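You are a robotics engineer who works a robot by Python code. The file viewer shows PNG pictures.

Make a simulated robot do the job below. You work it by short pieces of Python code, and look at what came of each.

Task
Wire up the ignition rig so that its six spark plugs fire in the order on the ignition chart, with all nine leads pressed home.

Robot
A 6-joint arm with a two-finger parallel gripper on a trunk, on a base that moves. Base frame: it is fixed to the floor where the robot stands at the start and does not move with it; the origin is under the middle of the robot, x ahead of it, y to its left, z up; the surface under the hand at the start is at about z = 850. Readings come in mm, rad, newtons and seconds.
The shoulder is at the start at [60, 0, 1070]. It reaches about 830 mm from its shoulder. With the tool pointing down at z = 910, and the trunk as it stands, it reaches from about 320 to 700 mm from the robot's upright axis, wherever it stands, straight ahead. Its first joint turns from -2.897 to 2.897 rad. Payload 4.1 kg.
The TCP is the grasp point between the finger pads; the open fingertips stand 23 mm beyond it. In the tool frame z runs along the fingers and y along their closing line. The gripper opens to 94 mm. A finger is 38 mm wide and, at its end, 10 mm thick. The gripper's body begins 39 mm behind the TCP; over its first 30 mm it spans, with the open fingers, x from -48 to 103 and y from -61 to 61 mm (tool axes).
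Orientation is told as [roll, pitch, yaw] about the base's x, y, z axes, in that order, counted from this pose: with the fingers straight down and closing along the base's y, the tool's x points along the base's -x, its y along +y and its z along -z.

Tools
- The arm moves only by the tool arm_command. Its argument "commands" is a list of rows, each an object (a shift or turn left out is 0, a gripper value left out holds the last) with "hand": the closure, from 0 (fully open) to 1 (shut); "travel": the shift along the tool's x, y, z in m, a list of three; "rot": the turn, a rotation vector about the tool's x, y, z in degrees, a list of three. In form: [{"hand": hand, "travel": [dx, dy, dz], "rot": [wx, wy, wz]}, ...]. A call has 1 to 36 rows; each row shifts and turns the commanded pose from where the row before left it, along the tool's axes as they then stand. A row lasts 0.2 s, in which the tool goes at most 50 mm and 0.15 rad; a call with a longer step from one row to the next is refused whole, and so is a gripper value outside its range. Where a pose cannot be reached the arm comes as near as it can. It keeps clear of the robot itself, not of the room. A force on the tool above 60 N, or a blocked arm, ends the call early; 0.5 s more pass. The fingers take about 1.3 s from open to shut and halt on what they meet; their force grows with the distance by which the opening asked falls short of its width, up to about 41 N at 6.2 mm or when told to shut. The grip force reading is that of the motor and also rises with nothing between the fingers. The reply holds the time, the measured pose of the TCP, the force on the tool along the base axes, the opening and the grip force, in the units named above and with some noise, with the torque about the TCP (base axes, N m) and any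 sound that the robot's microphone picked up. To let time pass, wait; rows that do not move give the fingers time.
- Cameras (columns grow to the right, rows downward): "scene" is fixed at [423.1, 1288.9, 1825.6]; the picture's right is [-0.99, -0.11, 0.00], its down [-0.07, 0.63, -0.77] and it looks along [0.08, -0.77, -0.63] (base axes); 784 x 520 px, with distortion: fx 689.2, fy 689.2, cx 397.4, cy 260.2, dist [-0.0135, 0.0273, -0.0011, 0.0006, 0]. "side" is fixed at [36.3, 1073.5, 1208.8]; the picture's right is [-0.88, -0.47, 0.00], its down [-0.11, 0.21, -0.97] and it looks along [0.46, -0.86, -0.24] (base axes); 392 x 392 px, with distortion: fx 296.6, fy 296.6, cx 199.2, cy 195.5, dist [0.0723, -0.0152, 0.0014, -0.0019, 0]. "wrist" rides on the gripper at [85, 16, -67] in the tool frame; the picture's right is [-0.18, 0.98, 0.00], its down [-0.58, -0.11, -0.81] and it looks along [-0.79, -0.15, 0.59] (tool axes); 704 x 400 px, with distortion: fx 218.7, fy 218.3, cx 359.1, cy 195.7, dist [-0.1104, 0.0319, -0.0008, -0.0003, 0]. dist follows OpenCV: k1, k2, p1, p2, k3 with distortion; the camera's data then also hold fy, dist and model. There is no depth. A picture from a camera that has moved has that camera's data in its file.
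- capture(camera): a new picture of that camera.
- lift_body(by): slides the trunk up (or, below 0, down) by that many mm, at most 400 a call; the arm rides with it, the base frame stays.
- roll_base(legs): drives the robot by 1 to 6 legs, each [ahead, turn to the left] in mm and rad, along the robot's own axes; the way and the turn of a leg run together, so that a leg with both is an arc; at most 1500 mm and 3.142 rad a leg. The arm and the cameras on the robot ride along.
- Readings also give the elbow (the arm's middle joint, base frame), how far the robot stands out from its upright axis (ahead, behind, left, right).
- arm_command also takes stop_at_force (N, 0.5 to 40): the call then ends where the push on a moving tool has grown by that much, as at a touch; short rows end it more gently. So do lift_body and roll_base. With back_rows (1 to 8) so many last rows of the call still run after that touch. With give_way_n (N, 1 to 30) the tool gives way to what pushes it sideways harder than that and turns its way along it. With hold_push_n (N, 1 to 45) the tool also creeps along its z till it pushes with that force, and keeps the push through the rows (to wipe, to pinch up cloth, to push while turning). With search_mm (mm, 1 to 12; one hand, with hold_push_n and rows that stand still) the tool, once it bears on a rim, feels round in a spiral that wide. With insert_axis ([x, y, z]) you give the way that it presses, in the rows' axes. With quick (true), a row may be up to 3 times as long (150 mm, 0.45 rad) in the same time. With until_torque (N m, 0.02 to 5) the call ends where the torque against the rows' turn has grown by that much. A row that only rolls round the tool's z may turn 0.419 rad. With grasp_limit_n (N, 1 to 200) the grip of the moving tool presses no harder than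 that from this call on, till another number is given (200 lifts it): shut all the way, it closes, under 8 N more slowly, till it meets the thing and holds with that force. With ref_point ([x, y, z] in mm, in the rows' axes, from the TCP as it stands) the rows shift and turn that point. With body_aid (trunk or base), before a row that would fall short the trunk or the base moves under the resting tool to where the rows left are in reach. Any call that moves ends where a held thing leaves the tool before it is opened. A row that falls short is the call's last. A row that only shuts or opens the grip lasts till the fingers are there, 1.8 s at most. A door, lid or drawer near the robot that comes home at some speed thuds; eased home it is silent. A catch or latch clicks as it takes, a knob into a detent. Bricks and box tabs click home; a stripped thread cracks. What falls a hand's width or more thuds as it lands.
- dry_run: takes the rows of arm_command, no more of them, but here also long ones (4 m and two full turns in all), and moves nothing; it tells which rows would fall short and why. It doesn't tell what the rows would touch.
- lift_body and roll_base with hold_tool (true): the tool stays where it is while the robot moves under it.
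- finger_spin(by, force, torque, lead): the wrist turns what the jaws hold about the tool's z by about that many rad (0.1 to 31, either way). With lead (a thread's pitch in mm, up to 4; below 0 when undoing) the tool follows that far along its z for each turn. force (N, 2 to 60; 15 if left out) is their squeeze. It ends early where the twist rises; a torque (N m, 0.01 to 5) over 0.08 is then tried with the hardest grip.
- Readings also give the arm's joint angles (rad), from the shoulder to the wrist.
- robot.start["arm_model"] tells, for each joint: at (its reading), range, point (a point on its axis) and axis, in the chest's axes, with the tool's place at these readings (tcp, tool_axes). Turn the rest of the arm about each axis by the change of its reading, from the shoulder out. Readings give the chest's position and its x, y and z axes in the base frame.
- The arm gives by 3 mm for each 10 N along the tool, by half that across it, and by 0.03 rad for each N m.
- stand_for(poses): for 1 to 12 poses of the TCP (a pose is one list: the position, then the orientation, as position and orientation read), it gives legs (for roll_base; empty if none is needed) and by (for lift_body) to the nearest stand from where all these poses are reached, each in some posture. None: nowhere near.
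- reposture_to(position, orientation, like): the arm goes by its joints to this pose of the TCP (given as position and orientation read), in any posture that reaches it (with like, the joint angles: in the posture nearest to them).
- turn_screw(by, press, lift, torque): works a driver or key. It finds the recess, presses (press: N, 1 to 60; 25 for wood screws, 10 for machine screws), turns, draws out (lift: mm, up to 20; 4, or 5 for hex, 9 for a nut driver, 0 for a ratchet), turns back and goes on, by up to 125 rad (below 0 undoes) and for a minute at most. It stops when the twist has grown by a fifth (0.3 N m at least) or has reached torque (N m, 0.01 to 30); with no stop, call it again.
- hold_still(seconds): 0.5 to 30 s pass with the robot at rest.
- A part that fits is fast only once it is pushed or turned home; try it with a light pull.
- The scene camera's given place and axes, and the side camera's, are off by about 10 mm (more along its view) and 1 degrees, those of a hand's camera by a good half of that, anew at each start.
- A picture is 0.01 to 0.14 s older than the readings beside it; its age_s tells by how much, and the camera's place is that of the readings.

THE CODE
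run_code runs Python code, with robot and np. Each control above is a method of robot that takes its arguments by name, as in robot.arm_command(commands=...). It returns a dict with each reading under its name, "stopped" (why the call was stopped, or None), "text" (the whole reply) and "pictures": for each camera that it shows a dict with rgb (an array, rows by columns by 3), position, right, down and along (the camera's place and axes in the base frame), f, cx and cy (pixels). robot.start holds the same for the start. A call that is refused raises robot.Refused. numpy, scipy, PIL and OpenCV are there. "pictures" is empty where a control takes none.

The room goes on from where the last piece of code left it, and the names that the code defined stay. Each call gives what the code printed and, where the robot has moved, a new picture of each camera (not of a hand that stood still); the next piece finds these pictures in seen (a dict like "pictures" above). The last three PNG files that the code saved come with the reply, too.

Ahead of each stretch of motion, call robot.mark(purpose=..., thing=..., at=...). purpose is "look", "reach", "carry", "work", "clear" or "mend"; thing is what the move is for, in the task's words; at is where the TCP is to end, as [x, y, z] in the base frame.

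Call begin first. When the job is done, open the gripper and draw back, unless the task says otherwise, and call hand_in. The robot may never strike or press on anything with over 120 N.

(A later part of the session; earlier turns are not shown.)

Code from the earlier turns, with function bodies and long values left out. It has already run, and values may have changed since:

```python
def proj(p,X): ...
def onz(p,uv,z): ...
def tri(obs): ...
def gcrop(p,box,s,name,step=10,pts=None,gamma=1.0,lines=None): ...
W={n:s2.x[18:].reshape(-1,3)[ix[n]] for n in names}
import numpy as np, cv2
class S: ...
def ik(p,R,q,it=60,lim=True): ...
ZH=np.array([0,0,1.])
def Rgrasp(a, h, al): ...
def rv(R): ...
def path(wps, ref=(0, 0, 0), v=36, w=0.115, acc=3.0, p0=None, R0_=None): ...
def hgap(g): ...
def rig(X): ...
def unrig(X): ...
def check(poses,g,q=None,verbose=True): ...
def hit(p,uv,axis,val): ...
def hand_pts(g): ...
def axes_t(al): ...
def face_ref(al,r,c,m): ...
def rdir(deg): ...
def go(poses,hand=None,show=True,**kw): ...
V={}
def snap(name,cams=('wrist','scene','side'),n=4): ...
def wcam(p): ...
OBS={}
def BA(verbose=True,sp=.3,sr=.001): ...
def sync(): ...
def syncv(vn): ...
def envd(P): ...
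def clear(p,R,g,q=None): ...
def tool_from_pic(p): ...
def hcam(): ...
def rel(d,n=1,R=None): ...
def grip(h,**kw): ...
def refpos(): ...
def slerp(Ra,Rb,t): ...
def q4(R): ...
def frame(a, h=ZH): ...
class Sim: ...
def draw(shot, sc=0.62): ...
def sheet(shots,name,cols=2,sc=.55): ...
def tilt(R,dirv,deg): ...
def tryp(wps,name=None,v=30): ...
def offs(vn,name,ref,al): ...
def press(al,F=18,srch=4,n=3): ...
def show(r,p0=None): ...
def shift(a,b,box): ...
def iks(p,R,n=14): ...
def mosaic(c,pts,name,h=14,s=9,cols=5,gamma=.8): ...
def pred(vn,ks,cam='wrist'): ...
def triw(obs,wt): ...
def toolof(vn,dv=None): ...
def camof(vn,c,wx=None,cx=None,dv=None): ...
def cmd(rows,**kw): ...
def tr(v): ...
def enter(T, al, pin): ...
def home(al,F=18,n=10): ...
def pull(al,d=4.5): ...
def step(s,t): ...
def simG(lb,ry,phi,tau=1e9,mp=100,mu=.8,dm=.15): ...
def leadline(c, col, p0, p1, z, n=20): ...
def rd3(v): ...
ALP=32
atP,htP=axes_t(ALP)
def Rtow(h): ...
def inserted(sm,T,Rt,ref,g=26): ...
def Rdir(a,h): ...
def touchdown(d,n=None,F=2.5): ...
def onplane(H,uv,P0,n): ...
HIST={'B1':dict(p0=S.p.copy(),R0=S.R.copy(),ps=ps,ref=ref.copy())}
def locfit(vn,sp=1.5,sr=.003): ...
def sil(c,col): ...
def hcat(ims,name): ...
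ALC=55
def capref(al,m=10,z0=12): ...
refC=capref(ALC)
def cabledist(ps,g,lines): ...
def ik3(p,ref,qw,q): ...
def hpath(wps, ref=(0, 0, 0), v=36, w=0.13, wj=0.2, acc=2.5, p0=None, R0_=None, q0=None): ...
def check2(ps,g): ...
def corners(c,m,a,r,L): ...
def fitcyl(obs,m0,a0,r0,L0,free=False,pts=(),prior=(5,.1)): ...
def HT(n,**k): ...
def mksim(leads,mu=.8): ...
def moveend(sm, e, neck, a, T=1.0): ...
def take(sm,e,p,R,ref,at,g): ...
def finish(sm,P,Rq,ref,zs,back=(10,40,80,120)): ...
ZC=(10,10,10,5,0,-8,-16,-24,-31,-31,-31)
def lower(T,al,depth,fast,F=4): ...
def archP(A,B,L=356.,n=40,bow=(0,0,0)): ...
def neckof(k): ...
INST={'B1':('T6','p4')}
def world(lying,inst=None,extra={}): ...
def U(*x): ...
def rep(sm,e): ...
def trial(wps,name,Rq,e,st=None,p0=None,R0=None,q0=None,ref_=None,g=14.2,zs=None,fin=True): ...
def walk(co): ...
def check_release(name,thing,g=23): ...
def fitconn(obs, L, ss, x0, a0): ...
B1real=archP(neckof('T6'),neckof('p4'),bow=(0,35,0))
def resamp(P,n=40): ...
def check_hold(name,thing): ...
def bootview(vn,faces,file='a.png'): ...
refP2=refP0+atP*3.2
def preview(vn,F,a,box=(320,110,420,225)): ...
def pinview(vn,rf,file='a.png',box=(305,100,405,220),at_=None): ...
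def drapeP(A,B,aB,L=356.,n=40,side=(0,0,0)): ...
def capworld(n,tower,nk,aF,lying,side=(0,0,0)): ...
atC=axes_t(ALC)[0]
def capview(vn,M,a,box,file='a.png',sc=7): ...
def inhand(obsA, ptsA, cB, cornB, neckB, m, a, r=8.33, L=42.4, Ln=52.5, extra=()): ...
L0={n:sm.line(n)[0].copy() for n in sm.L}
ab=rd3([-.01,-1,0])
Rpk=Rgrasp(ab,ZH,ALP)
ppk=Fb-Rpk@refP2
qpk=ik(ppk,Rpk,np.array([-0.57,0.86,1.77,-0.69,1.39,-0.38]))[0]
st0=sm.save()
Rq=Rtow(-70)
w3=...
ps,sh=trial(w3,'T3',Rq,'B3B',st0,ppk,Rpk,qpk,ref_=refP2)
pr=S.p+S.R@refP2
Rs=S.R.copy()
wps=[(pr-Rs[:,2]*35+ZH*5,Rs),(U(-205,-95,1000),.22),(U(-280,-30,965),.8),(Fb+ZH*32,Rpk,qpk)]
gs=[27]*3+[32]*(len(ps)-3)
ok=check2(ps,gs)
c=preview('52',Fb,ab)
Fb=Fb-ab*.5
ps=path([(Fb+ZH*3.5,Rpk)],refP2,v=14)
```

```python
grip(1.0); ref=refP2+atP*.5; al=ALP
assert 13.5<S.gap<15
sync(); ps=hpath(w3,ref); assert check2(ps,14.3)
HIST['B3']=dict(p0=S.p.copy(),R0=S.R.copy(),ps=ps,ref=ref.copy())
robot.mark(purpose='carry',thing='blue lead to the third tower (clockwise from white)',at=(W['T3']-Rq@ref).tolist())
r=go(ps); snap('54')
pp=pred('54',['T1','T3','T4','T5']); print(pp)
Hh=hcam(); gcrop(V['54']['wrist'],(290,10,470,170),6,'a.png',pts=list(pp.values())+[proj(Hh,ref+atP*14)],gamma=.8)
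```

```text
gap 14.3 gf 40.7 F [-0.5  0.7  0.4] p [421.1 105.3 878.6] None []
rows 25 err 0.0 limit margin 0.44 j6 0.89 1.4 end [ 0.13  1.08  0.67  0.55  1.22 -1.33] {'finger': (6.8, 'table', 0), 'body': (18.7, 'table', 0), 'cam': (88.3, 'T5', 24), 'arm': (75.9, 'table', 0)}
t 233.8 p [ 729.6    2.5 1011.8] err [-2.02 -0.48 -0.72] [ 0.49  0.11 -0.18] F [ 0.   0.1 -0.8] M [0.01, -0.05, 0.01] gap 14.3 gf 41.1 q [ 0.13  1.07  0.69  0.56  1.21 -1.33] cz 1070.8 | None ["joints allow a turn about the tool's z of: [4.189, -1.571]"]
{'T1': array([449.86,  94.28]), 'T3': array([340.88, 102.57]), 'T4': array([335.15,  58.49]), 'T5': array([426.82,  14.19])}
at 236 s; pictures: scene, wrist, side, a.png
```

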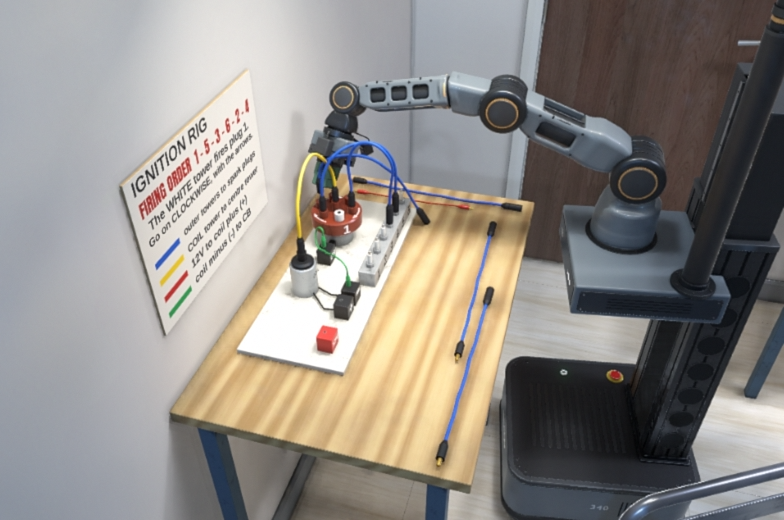

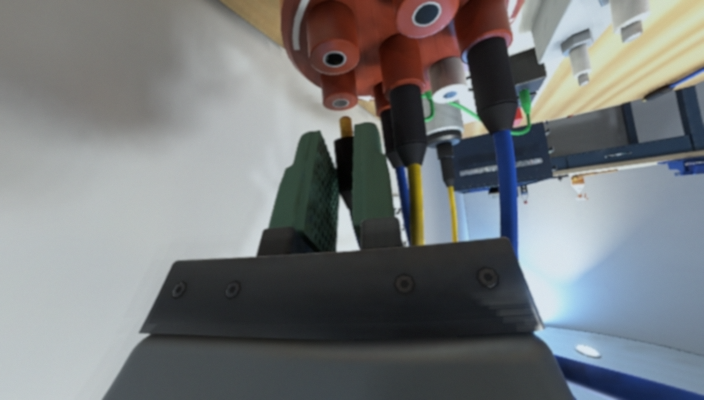

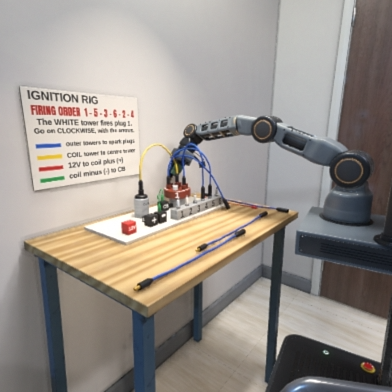

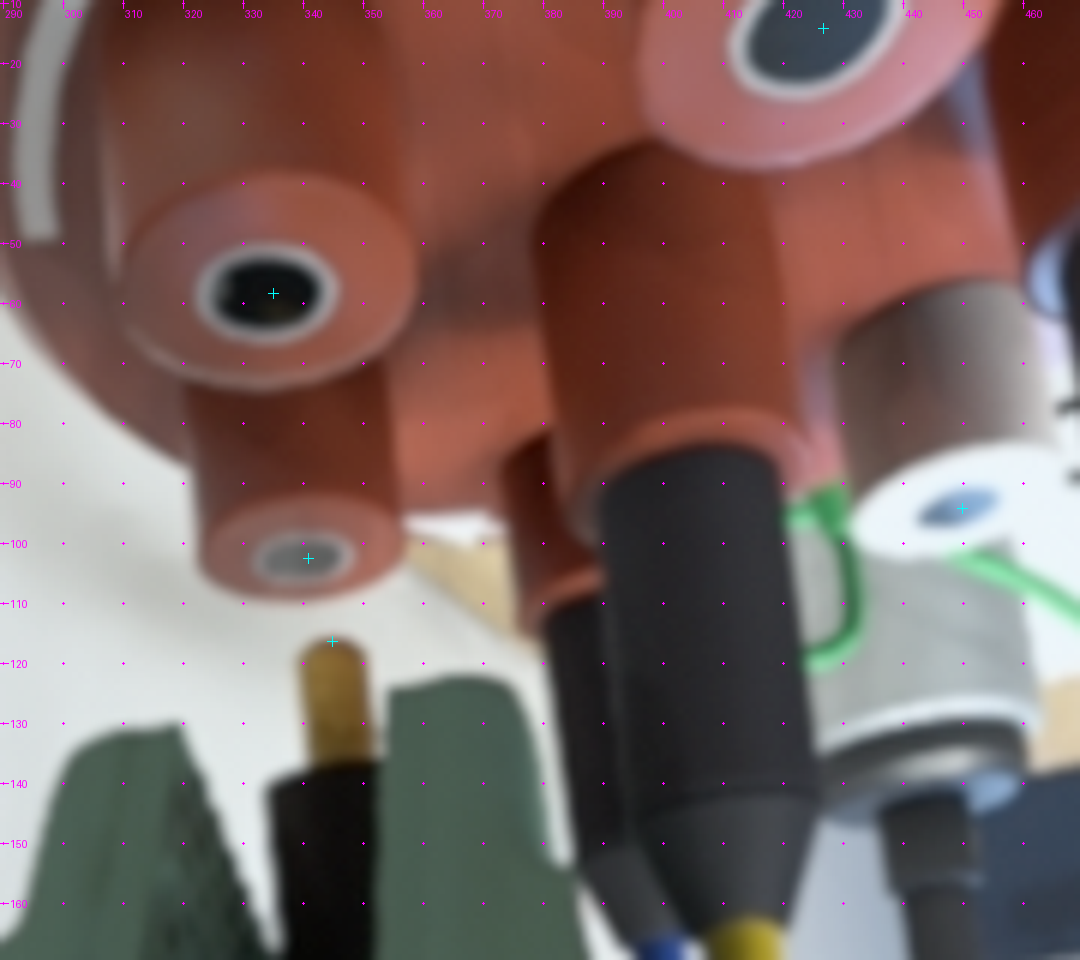

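```python
OBS[('54','wrist')]={'T3':(340,102.4),'T4':(334,58.3),'T1':(449,94.2),'T5':(425.5,13.5,1)}
locfit('54'); T=offs('54','T3',ref,al)
robot.mark(purpose='work',thing='blue lead into the third tower',at=(S.p+S.R@T).tolist())
sync(); enter(T,al,14); r=press(al,F=26,srch=3)
if 'snap' in r['text']: check_hold('T3','blue lead in the third tower')
snap('55'); c=camof('55','scene'); c2=camof('55','side')
a=gcrop(c,(400,190,445,235),16,None,step=5,gamma=.7); b=gcrop(c2,(208,182,243,217),21,None,step=5,gamma=.7); hcat([a,b],'a.png')
```

```text
dv [-0.31  0.37  0.11 -0.    0.01  0.01] res [0.0, 0.0, -0.0, -0.1, 0.1, -0.1, -0.0, 0.3]
T3 along 23.51  toward hand -0.90  y -2.24 | tool(fit)-reading [-0.31  0.37  0.11]
t 238.6 moved [  3.37  -0.15 -11.8 ] F [-2.42 -0.71 -0.2 ] M [-0.01  0.01  0.03] gap 14.3 ["stopped in row 7: the force on the tool changed by as much as was asked; the commanded pose now lies on the row's line, as far along as the tool got"]
left to home 11.7
moved [ -0.79  -1.35 -12.4 ] F [-4.03 -1.99  2.1 ] M [0.0, 0.15, 0.07] gap 14.3 t 242.8
mean force: [-1.67, -0.99, 8.76]
joints allow a turn about the tool's z of: [4.363, -1.571]
the tool went since the first touch: [-0.9, -1.0, -7.7]
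heard: snap
stopped in row 3: it sank and bears again, or is held from two sides; the commanded pose is now the measured one
t 243.7 moved [0.16 0.23 0.2 ] F [-2.96 -2.32 -6.9 ] M [-0.2   0.13  0.06] gap 14.3 ['mean force: [-2.77, -1.09, -6.18]']
pull 6.7 N, moved 0.2
at 244 s; pictures: scene, wrist, side, a.png
```

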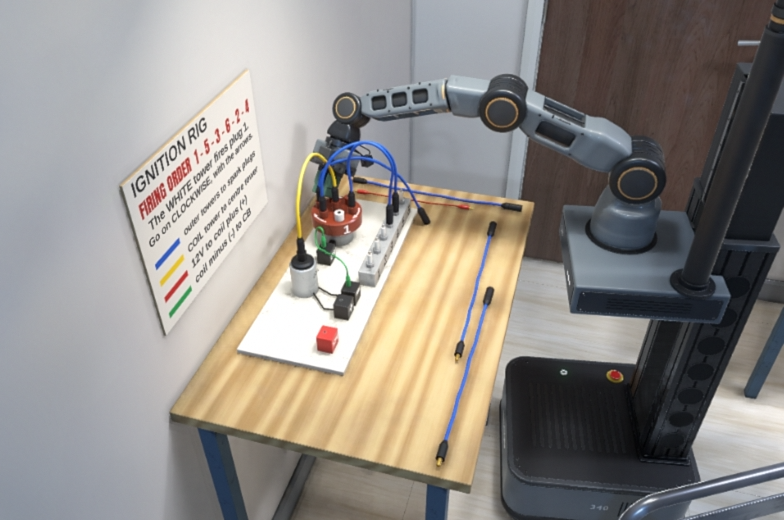

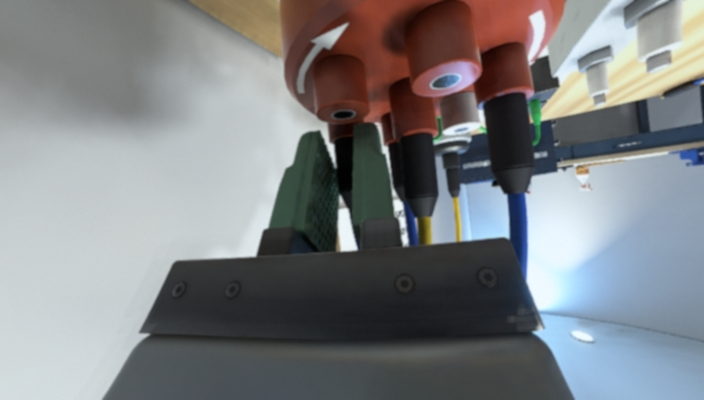

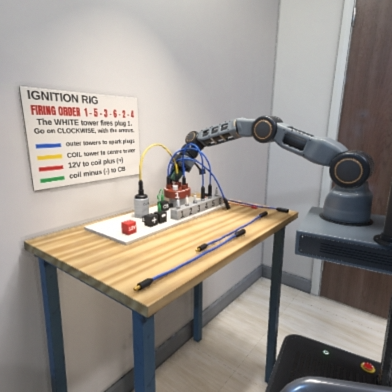

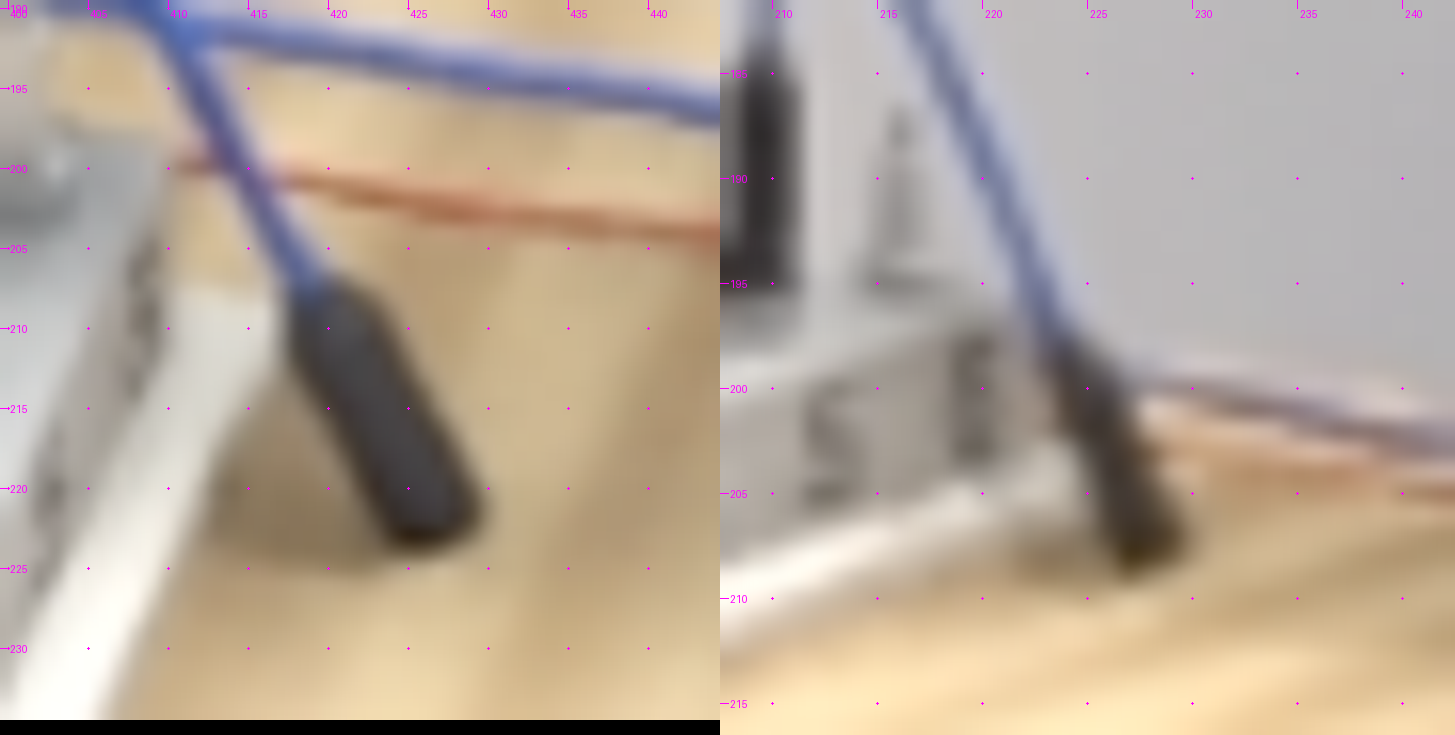

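```python
nk,aF=fitconn([(c,0,(418.8,207.7),.5),(c2,0,(223.6,197.6),.5),(c,1,(426.6,222),.6),(c2,1,(228.1,208.3),.5)],52.5,[0,52.5],U(-180,-100,900),rd3([-.45,0,-.9]))
Mc=nk+aF*52.5; print(rig(nk),S.Rr.T@aF,rig(Mc))
for hh in (-35,-25,15,25):
    Rg=Rgrasp(aF,rdir(hh),ALC); Rq=Rgrasp(-ZH,rdir(hh),ALC); pq=W['p3']-ZH*31.5-Rq@refC
    print(hh,[q.round(2).tolist() for q in iks(Mc-Rg@refC,Rg,8) if q[4]>0],clear(Mc-Rg@refC,Rg,32),'|',[q.round(2).tolist() for q in iks(pq,Rq,10) if q[4]>0],clear(pq,Rq,27),cabledist([(pq,Rq)],17,[unrig(B1real)]))
Rg=Rgrasp(aF,rdir(15),ALC); pg=Mc-Rg@refC; qg=ik(pg,Rg,np.array([-.1,.48,2.23,-1.1,.5,1.8]))[0]
sm=capworld('B3','T3',nk,aF,[],side=(0,-40,0)); take(sm,'B3B',pg,Rg,refC,atC,16.2); st1=sm.save(); L0={n:sm.line(n)[0].copy() for n in sm.L}; sh0=sm.shot()
Rq=Rgrasp(-ZH,rdir(20),ALC)
w5=[(rig(Mc)+[3,3,60],Rg),(U(-175,-80,1060),Rgrasp(rd3([-.5,-.15,-.86]),rdir(15),ALC)),(U(-170,10,1085),Rgrasp(rd3([-.42,.05,-.9]),rdir(20),ALC)),(U(-128,28,1000),Rgrasp(rd3([-.12,.03,-1]),rdir(20),ALC)),(W['p3']+ZH*10,Rq)]
w5[0]=(unrig(w5[0][0]),Rg)
ps,sh=trial(w5,'p3',Rq,'B3B',st1,pg,Rg,qg,ref_=refC,g=16.2,zs=ZC); sheet([sh0]+sh,'a.png'); print(S.Qplan[::3].round(2))
```

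```text
res [ 0.   0.1 -0.1 -0.3 -0.2  0.1  0.4  0.1 -0. ]
[-166.38 -108.95  901.56] [-0.32 -0.26 -0.91] [-183.13 -122.65  853.73]
-35 [[0.25, 0.51, 2.13, 1.42, 0.31, -2.04]] [(5.0, 'finger', 'rail'), (39.0, 'body', 'p6'), (43.7, 'cam', 'table')] | [[-0.01, 0.54, 2.07, 2.36, 0.51, -2.69]] [(4.3, 'finger', 'p4'), (4.6, 'body', 'p4'), (43.6, 'cam', 'table')] [-1]
-25 [[0.19, 0.49, 2.19, 2.08, 0.17, -2.53]] [(7.1, 'finger', 'rail'), (43.9, 'body', 'p6'), (41.3, 'cam', 'table')] | [[-0.08, 0.52, 2.1, 2.78, 0.46, -2.93]] [(8.0, 'finger', 'p3'), (10.6, 'body', 'p4'), (43.6, 'cam', 'table')] [4]
15 [[-0.11, 0.57, 2.17, -1.79, 0.61, 2.06]] [(3.8, 'finger', 'table'), (36.2, 'body', 'table'), (12.9, 'cam', 'table')] | [[-0.33, 0.58, 1.99, -1.89, 0.64, 2.46]] [(8.0, 'finger', 'p3'), (38.3, 'body', 'p2'), (43.6, 'cam', 'table')] [22]
25 [[-0.16, 0.63, 2.11, -1.63, 0.75, 2.06]] [(2.8, 'finger', 'table'), (31.3, 'body', 'table'), (3.8, 'cam', 'table')] | [[-0.37, 0.62, 1.9, -1.64, 0.75, 2.37]] [(8.0, 'finger', 'p3'), (31.5, 'body', 'p2'), (43.6, 'cam', 'table')] [23]
rows 18 err 0.0 limit margin 0.39 j6 0.6 0.95 end [-0.35  0.5   1.95 -1.64  0.68  2.26] {'finger': (12.0, 'rail', 0), 'body': (37.0, 'p5', 0), 'cam': (19.8, 'table', 0), 'arm': (103.3, 'p4', 0)}
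B3B neck [-117.   25. 1002.] dir [-0.  0. -1.] moved {'B1': 0, 'Y': 0, 'B2': 1}
B3B neck [-117.   25.  960.] dir [ 0.  0. -1.] moved {'B1': 0, 'Y': 0, 'B2': 1}
[[-0.11  0.55  2.17 -1.76  0.61  2.03]
 [-0.13  0.34  2.14 -1.36  0.63  1.57]
 [-0.15  0.23  1.92 -0.82  0.84  0.99]
 [-0.27  0.22  1.74 -0.57  0.95  0.98]
 [-0.34  0.31  1.83 -0.95  0.73  1.52]
 [-0.35  0.46  1.93 -1.5   0.66  2.1 ]]
at 244 s; pictures: a.png
```

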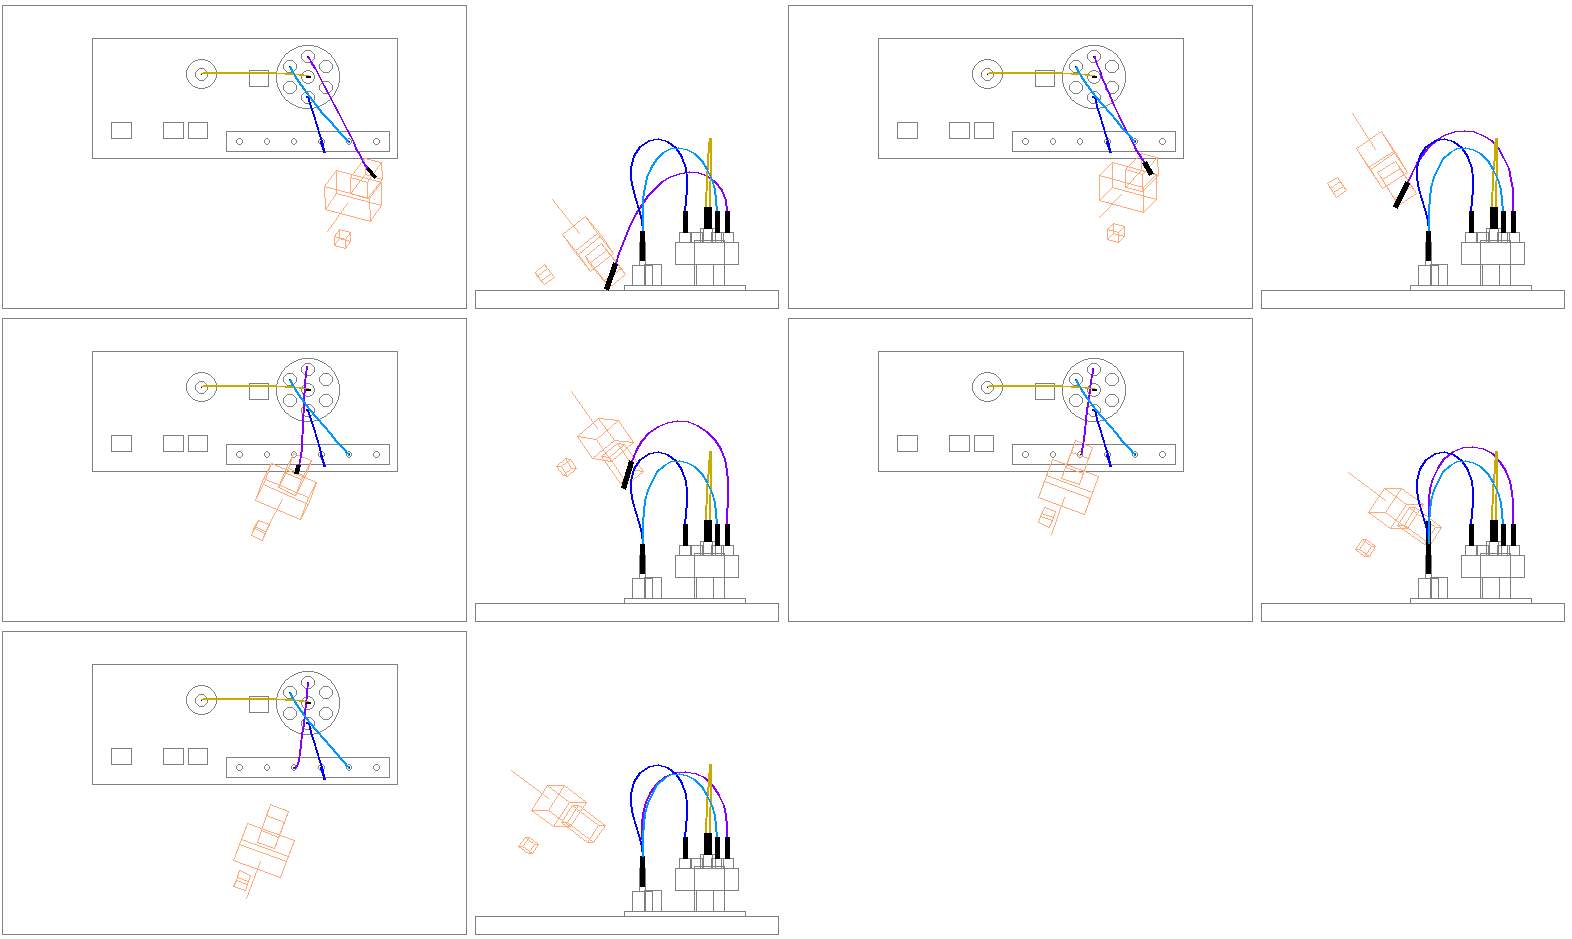

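```python
ALG=52; refG2=capref(ALG,m=12)
Rg=Rgrasp(aF,rdir(3),ALG); pg=Mc-Rg@refG2; qg=ik(pg,Rg,np.array([-.1,.48,2.23,-1.7,.5,2.0]))[0]; print(qg,clear(pg,Rg,32,qg))
sync(); pr=S.p+S.R@refG2; Rs=S.R.copy()
wps=[(pr-Rs[:,2]*45+rdir(-70)*8,Rs),(U(-15,-105,1035),.1),(U(-130,-165,1020),.45),(U(-215,-140,950),.92),(Mc-Rg[:,2]*48,Rg,qg)]
ps=hpath(wps,refG2); gs=[22]*3+[38]*(len(ps)-3); ok=check2(ps,gs)
B3d=drapeP(neckof('T3'),rig(nk),S.Rr.T@aF,side=(0,-10,0)); cds=[cabledist(ps,36,[unrig(L)]) for L in (L0['B2'],B3d,L0['Y'])]; print(*cds,sep='\n')
print([tuple(rig(p).round().astype(int)) for p,R in ps]); print(S.Qplan[::3].round(2))
```

```text
[-0.03  0.52  2.19 -1.85  0.4   1.92] [(7.5, 'finger', 'table'), (36.7, 'body', 'p5'), (31.9, 'cam', 'table'), (106.9, 'arm', 'p5')]
rows 23 err 0.0 limit margin 0.25 j6 0.41 1.17 end [-0.08  0.36  2.28 -1.64  0.41  1.74] {'finger': (0.9, 'T3boot', 0), 'body': (36.5, 'TCboot', 0), 'cam': (69.9, 'table', 22), 'arm': (91.7, 'wall', 0)}
[20, 32, 41, 38, 41, 41, 39, 37, 34, 31, 29, 28, 29, 32, 40, 50, 57, 62, 65, 66, 63, 66, 68]
[-1, -1, 13, 14, 20, 26, 30, 34, 38, 41, 45, 47, 47, 48, 47, 46, 46, 46, 44, 38, 25, 21, 21]
[2, 6, 21, 41, 57, 69, 81, 94, 108, 123, 136, 144, 152, 161, 170, 180, 191, 200, 205, 207, 205, 198, 196]
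[(30, -26, 993), (26, -39, 1008), (16, -61, 1034), (5, -79, 1060), (-5, -92, 1074), (-17, -102, 1076), (-30, -112, 1074), (-45, -121, 1071), (-61, -129, 1068), (-78, -137, 1065), (-95, -144, 1061), (-112, -148, 1056), (-127, -148, 1052), (-142, -148, 1047), (-156, -146, 1041), (-171, -144, 1034), (-184, -141, 1026), (-196, -137, 1017), (-207, -132, 1005), (-212, -124, 987), (-210, -110, 957), (-207, -101, 938), (-205, -98, 932)]
[[ 0.15  1.06  0.78  0.64  1.13 -1.42]
 [ 0.21  0.84  0.96  0.55  1.14 -1.32]
 [ 0.2   0.66  1.18  0.26  1.04 -0.91]
 [ 0.15  0.5   1.45 -0.08  0.93 -0.43]
 [ 0.08  0.35  1.75 -0.5   0.79  0.15]
 [ 0.    0.23  2.04 -0.91  0.65  0.73]
 [-0.04  0.17  2.27 -1.33  0.51  1.31]
 [-0.08  0.34  2.29 -1.63  0.41  1.72]]
at 244 s; pictures: none, as the robot has not moved
```

```python
gs=[23]*3+[38]*(len(ps)-3)
robot.mark(purpose='clear',thing='blue lead in the third tower',at=S.p.tolist()); grip(hgap(23))
robot.mark(purpose='reach',thing='blue lead cap (for spark plug 3)',at=pg.tolist())
r=go(ps,[hgap(g) for g in gs]); snap('56')
cA=capview('56',Mc,aF,(290,10,400,160))
```

```text
gap 23.3 gf 0.1 F [-0.1  0.   0. ] p [732.1   1.1 988. ] None []
t 249.9 p [486.5 -34.8 930.3] err [ 0.57  0.29 -1.63] [ 0.07 -0.84 -0.02] F [ 0.1 -0.2 -0.4] M [0.03, -0.02, -0.03] gap 38.3 gf 0.2 q [-0.08  0.37  2.28 -1.69  0.41  1.79] cz 1070.3 | None ["joints allow a turn about the tool's z of: [1.222, -4.712]"]
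[[322.8, 60.4], [350.8, 55.9], [335.4, 132.7], [361.8, 128.4], [351.2, 146.7]]
at 250 s; pictures: scene, wrist, side, a.png
```

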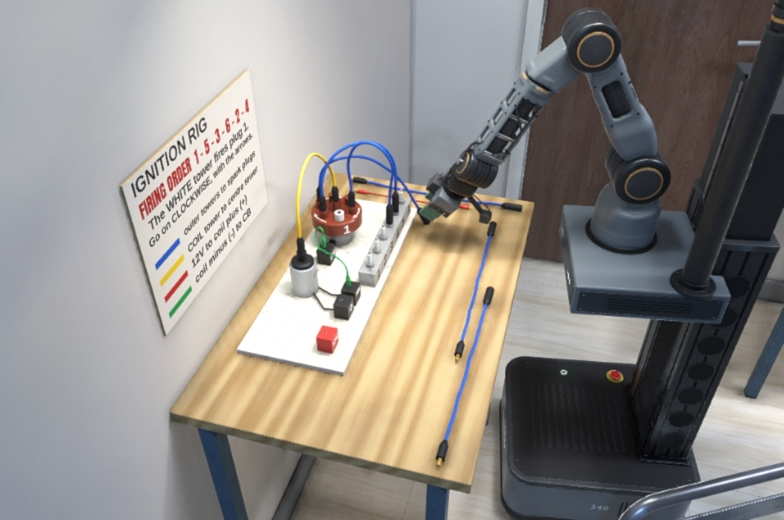

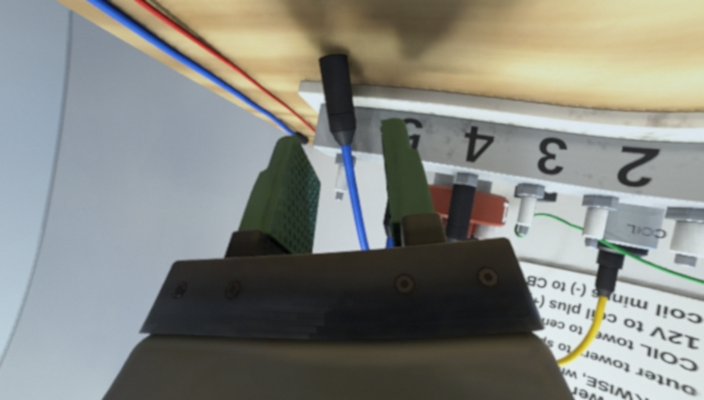

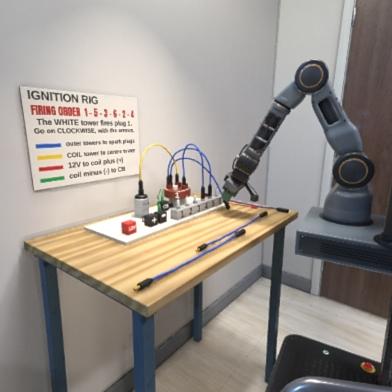

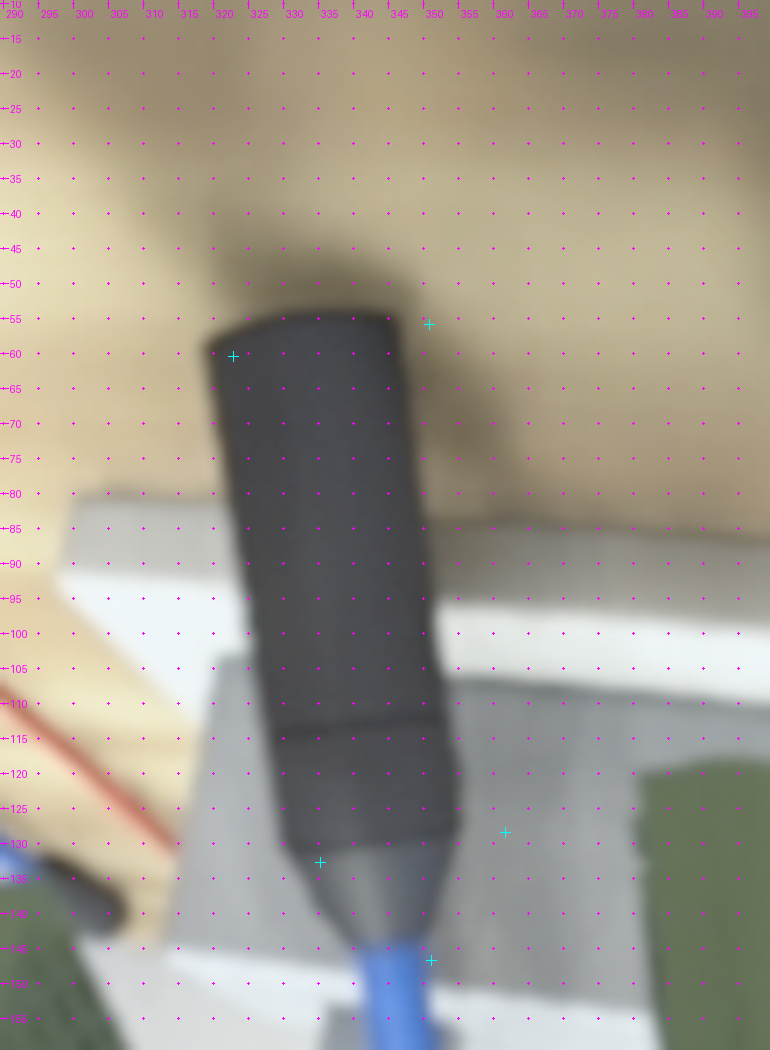

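```python
cs,cd_=camof('55','scene'),camof('55','side')
ptsF=[(cA,52.5,np.array((345.3,144.6)),.6),(cs,52.5,np.array((418.8,207.7)),.6),(cd_,52.5,np.array((223.6,197.6)),.6),(cs,0,np.array((426.6,222)),.7),(cd_,0,np.array((228.1,208.3)),.6)]
obsF=[(cA,[(318.5,59),(346.6,55),(329.7,130.3),(355.7,127)])]
m,a2,_,_=fitcyl(obsF,Mc,aF,8.33,42.4,pts=ptsF,prior=(5,.2)); print(rig(m),S.Rr.T@a2)
Rg=Rgrasp(a2,rdir(3),ALG); print(np.degrees(rv(S.R.T@Rg)),S.R.T@(m-Rg@refG2-S.p))
sync(); ps=path([(m-Rg[:,2]*26,Rg),(m,Rg)],refG2,v=16); check(ps,30); cl=clear(*ps[-1],30); assert min(x[0] for x in cl)>3
robot.mark(purpose='reach',thing='blue lead cap (for spark plug 3)',at=(m-Rg@refG2).tolist())
r=go(ps,hgap(30)); snap('57',('wrist',))
cB=capview('57',m,a2,(290,70,400,235),sc=6.5)
```

```text
fit rms 0.41
[-182.29 -125.89  852.45] [-0.33 -0.23 -0.91]
[-1.24  1.42  0.54] [ 0.24 -4.75 49.19]
rows 7 ikerr 0.0 max dq 0.06 qmin [-0.08  0.37  2.18 -1.85  0.36  1.8 ] qmax [-0.    0.52  2.28 -1.7   0.41  1.92] end [-0.    0.52  2.18 -1.85  0.36  1.92] {'finger': (7.2, 'table', 6), 'body': (35.5, 'p5', 6), 'cam': (32.9, 'table', 6), 'arm': (104.2, 'p5', 6)}
t 251.5 p [510.6 -56.8 892.5] err [ 0.29 -0.04 -0.47] [0.5  0.01 0.33] F [-0.1  0.3  1.2] M [0.02, -0.01, 0.0] gap 30.4 gf 0.1 q [-0.    0.52  2.18 -1.85  0.35  1.91] cz 1070.3 | None ["joints allow a turn about the tool's z of: [1.047, -4.887]"]
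[[313.7, 103.5], [350.3, 97.8], [330.8, 194.0], [364.2, 188.2], [350.8, 209.9]]
at 252 s; pictures: scene, wrist, side, a.png
```

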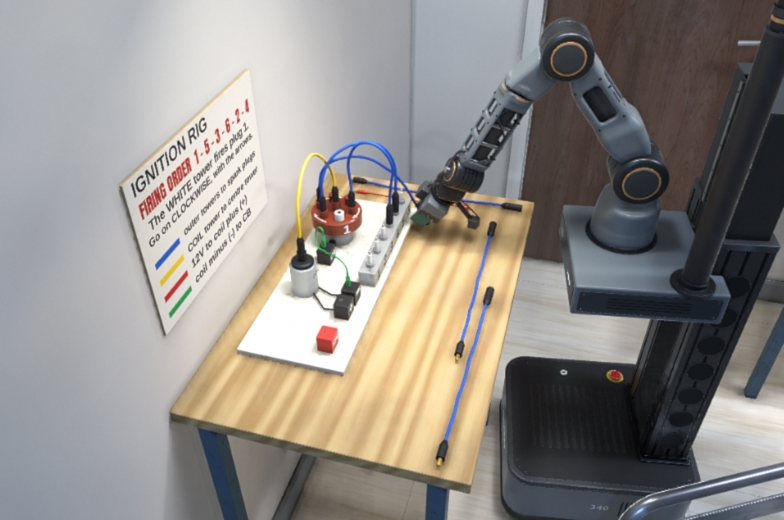

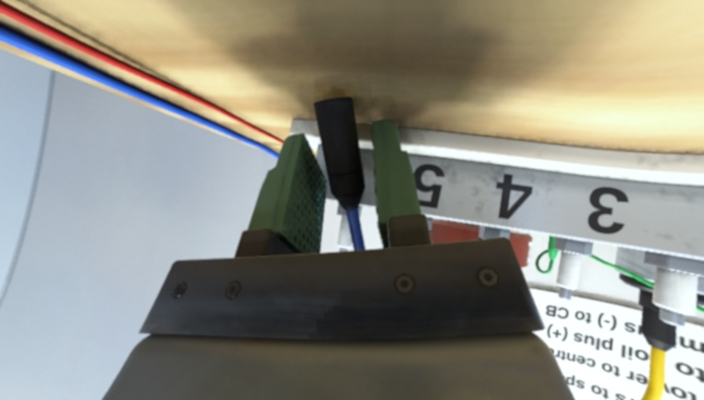

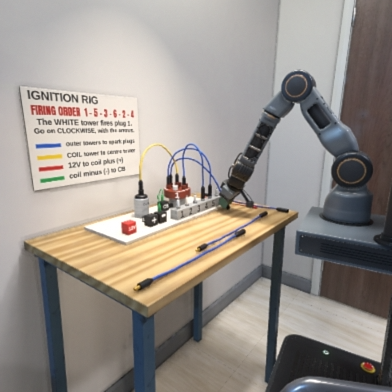

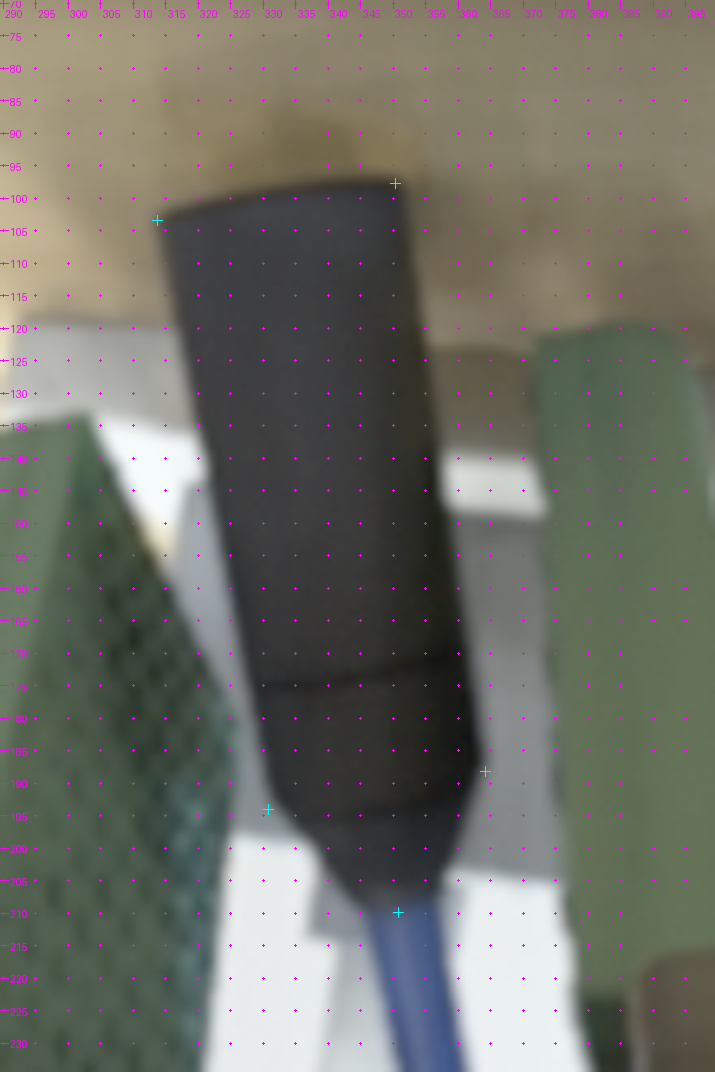

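```python
mt,att,al=inhand(obsF,ptsF,cB,[(313.8,103),(351.6,97.3),(331,192),(364,187)],(351.5,208.7),m,a2)
assert abs(mt[1])<2
grip(1.0); assert 15.5<S.gap<17; ref=mt*[1,0,1]; at,ht=axes_t(al); snap('58',('wrist',))
Hh=hcam(); gcrop(V['58']['wrist'],(290,70,400,235),4,'b.png',step=5,pts=list(corners(Hh,ref,at,8.33,42.4))+[proj(Hh,ref-at*52.5)],gamma=.6)
Rq=Rgrasp(-ZH,rdir(20),al); sync()
w5=[(m+rd3([0,.05,1])*62,S.R.copy()),(U(-178,-85,1062),Rgrasp(rd3([-.5,-.15,-.86]),rdir(10),al)),(U(-172,10,1088),Rgrasp(rd3([-.42,.05,-.9]),rdir(19),al)),(U(-128,28,1000),Rgrasp(rd3([-.12,.03,-1]),rdir(20),al)),(W['p3']+ZH*10,Rq)]
ps=hpath(w5,ref); assert check2(ps,16.5); print(cabledist(ps,17,[unrig(L0['B1']),unrig(L0['B2'])]))
robot.mark(purpose='carry',thing='blue lead cap to spark plug 3',at=(W['p3']-Rq@ref).tolist())
r=go(ps); snap('59')
pp=pred('59',['p3','p2','p6','p3c','p2c']); print({k:v.round(1).tolist() for k,v in pp.items()})
Hh=hcam(); gcrop(V['59']['wrist'],(150,10,490,170),4.5,'a.png',pts=list(pp.values())+[proj(Hh,ref)],gamma=.9)
```

```text
rms 0.64 play [-0.08 -0.1   0.39] in hand [27.04 -0.04 32.  ] [0.81 0.01 0.58] 54.30538557231035
gap 16.8 gf 41.1 F [ 0.2 -0.1 -0.4] p [510.5 -56.8 892.5] None []
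rows 19 err 0.0 limit margin 0.38 j6 0.34 0.95 end [-0.35  0.5   1.95 -1.61  0.67  2.23] {'finger': (12.1, 'table', 0), 'body': (34.7, 'p5', 1), 'cam': (36.5, 'table', 0), 'arm': (105.6, 'p5', 0)}
[40, 39, 39, 37, 32, 28, 22, 28, 15, 9, 20, 17, 16, 24, 29, 26, 26, 26, 25]
t 256.5 p [586.9  77.4 990.4] err [2.58 1.06 0.95] [-0.29  0.02 -0.43] F [-0.9 -0.6 -0.1] M [0.03, -0.02, 0.01] gap 16.7 gf 40.9 q [-0.35  0.5   1.93 -1.59  0.68  2.21] cz 1070.3 | None ["joints allow a turn about the tool's z of: [0.698, -5.236]"]
{'p3': [323.2, 74.2], 'p2': [445.2, 40.1], 'p6': [172.6, 126.9], 'p3c': [319.4, 53.5], 'p2c': [443.5, 11.1]}
at 256 s; pictures: scene, wrist, side, b.png, a.png
```

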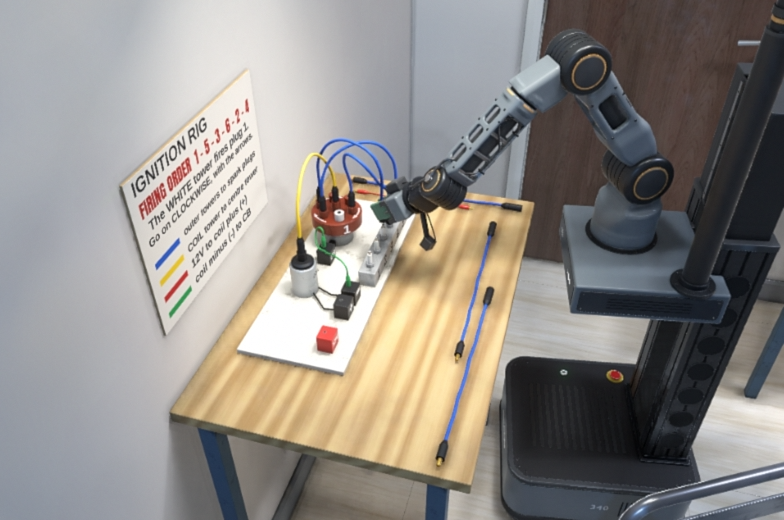

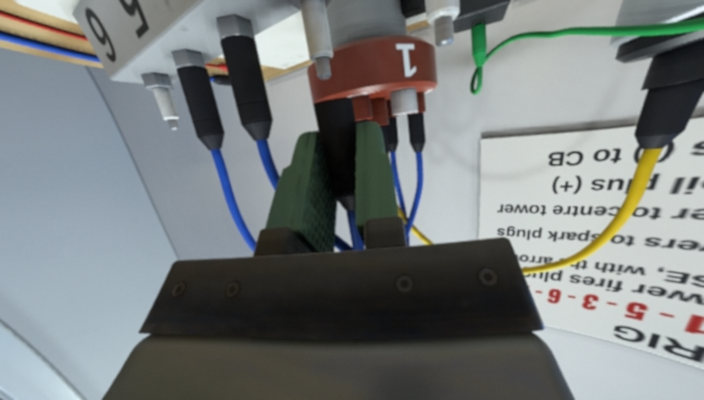

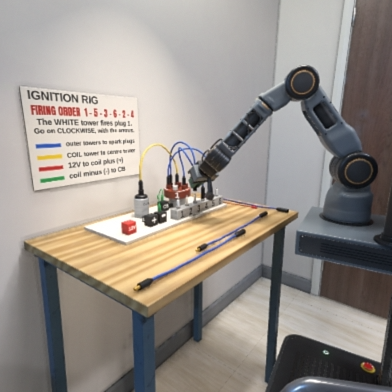

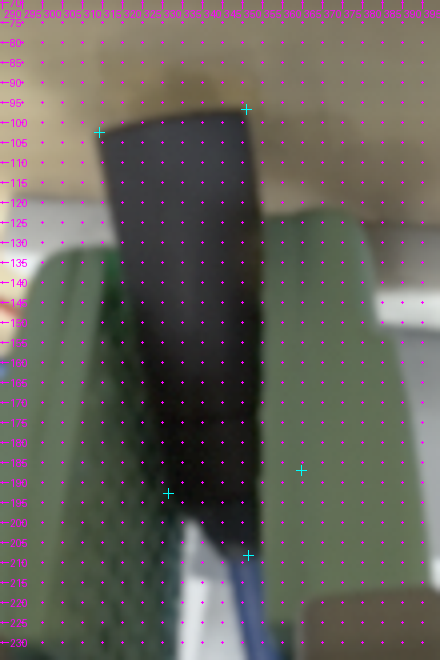

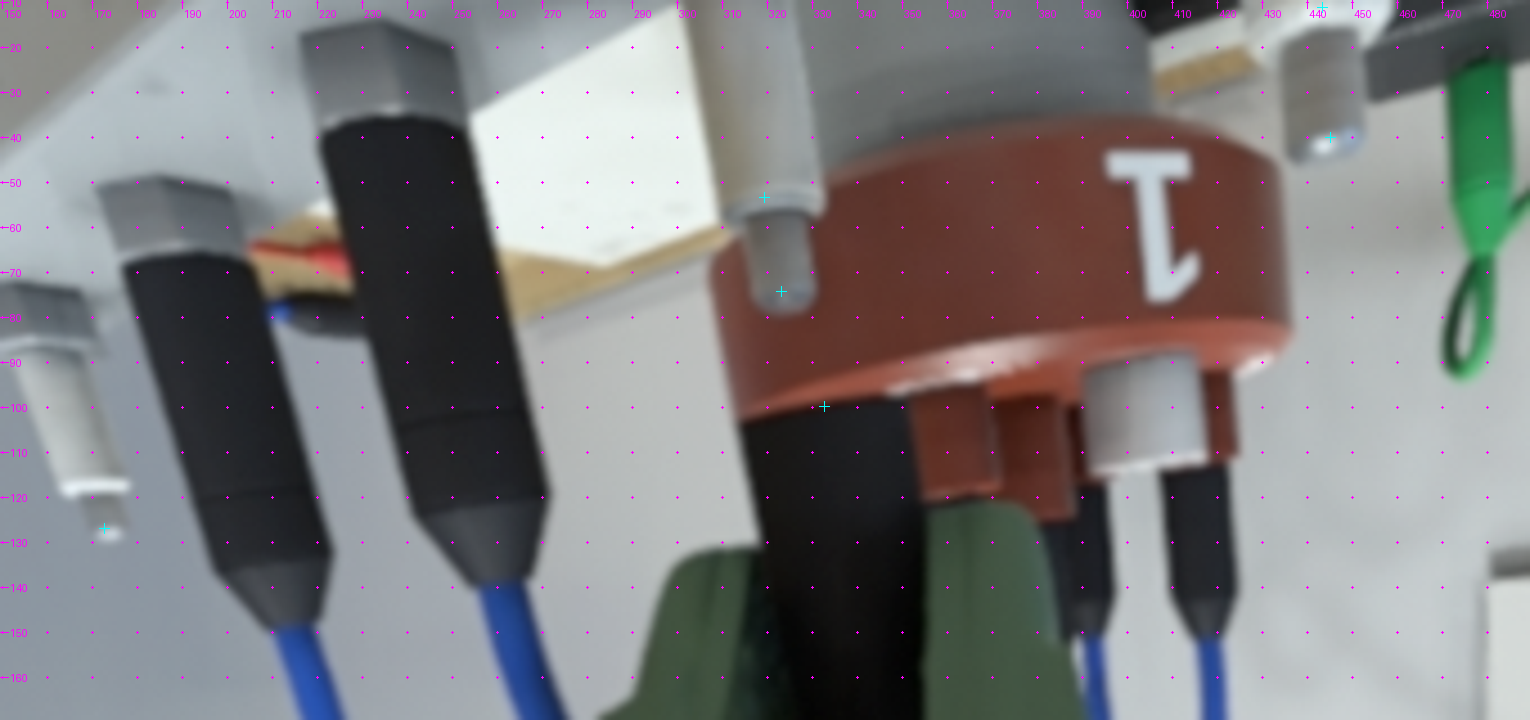

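```python
c=camof('59','scene'); c2=camof('59','side')
a=gcrop(c,(285,125,435,260),6,None,step=0); b=gcrop(c2,(130,130,230,220),9,None,step=0); hcat([a,b],'b.png')
```

```text
at 256 s; pictures: b.png
```

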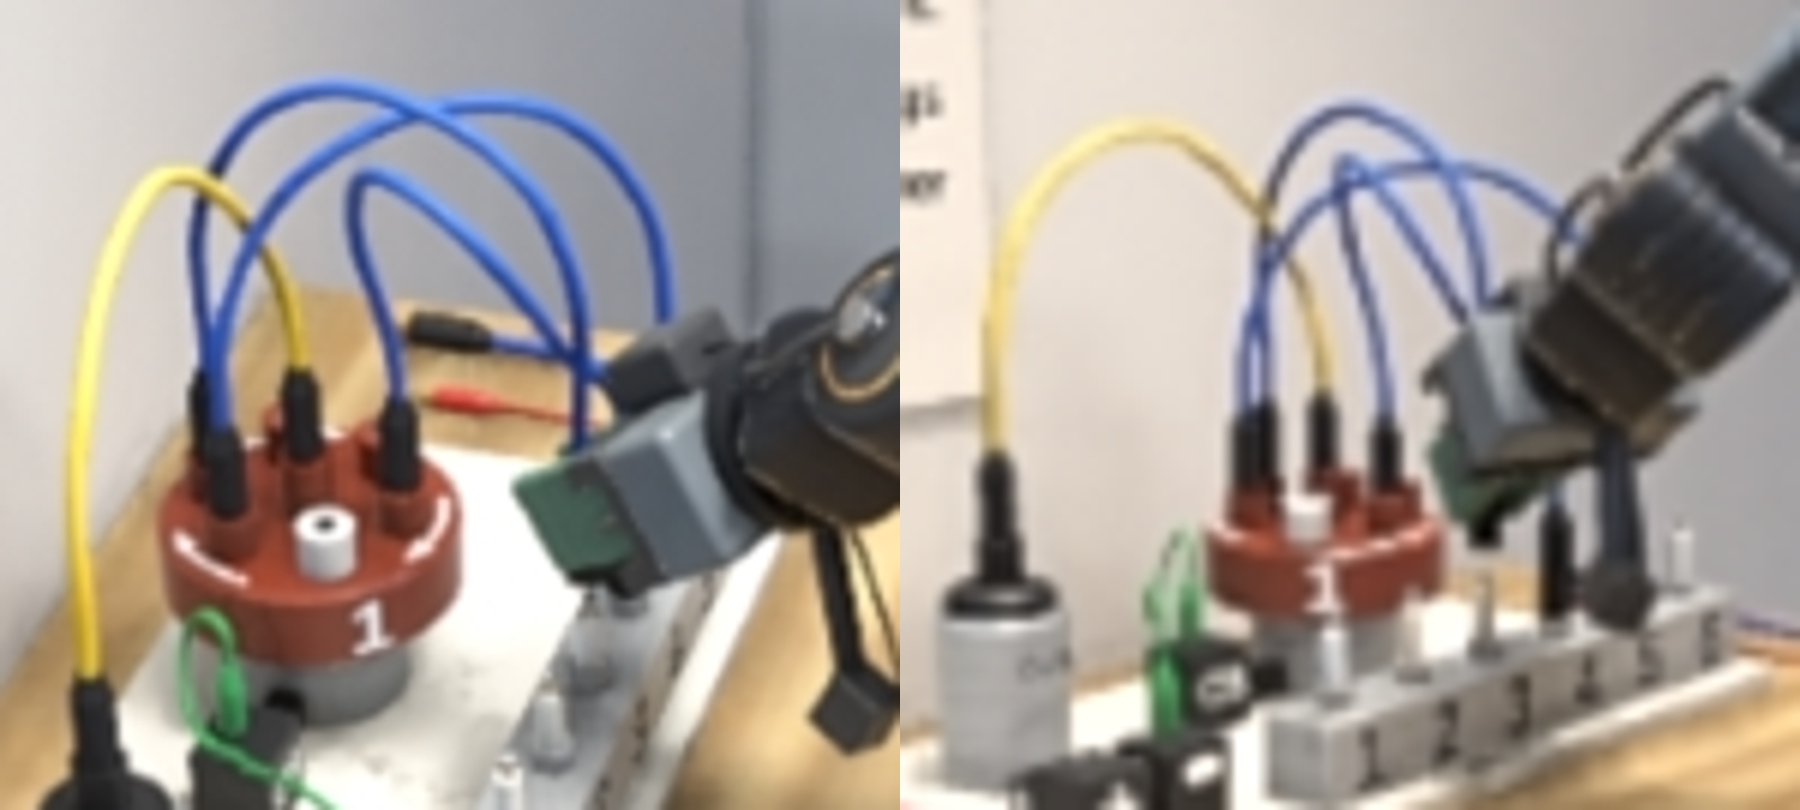

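```python
print(rig(tri([(c,np.array((347,154.5))),(c2,np.array((179.9,147.7)))])[0]))
OBS[('59','wrist')]={'p3':(323.8,76),'p2':(444,41.5),'p6':(173.5,127.8),'p3c':(321,55.5),'p6c':(170.5,117.5)}
locfit('59'); T=offs('59','p3',ref,al)
robot.mark(purpose='work',thing='blue lead cap onto spark plug 3',at=(S.p+S.R@T-ZH*31.5).tolist())
sync(); lower(T,al,9,-2); r=press(al,F=26,srch=3)
if 'snap' in r['text']: check_hold('p3','blue lead cap on spark plug 3')
print(rig(S.p+S.R@ref)); snap('60')
c=camof('60','scene'); c2=camof('60','side')
a=gcrop(c,(285,125,435,260),6,None,step=10); b=gcrop(c2,(130,130,230,220),9,None,step=10); hcat([a,b],'b.png')
```

```text
[ -47.67   35.87 1109.59]
dv [-0.93  0.38 -0.38  0.17  0.    0.04] res [0.2, -0.4, 0.4, 0.6, 0.6, 0.2, -0.8, -0.3, -0.3, -0.4]
p3 along 10.58  toward hand 0.74  y -1.89 | tool(fit)-reading [-0.93  0.38 -0.38]
t 258.1 moved [ -1.23  -2.94 -19.6 ] F [ 0.74 -1.4   1.  ] M [-0.03 -0.05  0.  ] gap 16.7 []
depth 9.0
moved [ -0.03   1.41 -22.3 ] F [-2.23 -2.4   4.1 ] M [0.0, 0.0, -0.04] gap 16.7 t 262.1
mean force: [0.3, -0.75, 8.79]
joints allow a turn about the tool's z of: [0.524, -5.411]
the tool went since the first touch: [-0.4, 0.3, -21.4]
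heard: snap
stopped in row 3: it sank and bears again, or is held from two sides; the commanded pose is now the measured one
t 262.9 moved [ 0.31 -0.05  0.2 ] F [-2.78 -0.36 -9.9 ] M [-0.01  0.12 -0.04] gap 16.7 ['mean force: [-3.03, -0.37, -9.4]']
pull 9.8 N, moved 0.2
[-114.46   24.29  908.43]
at 263 s; pictures: scene, wrist, side, b.png
```

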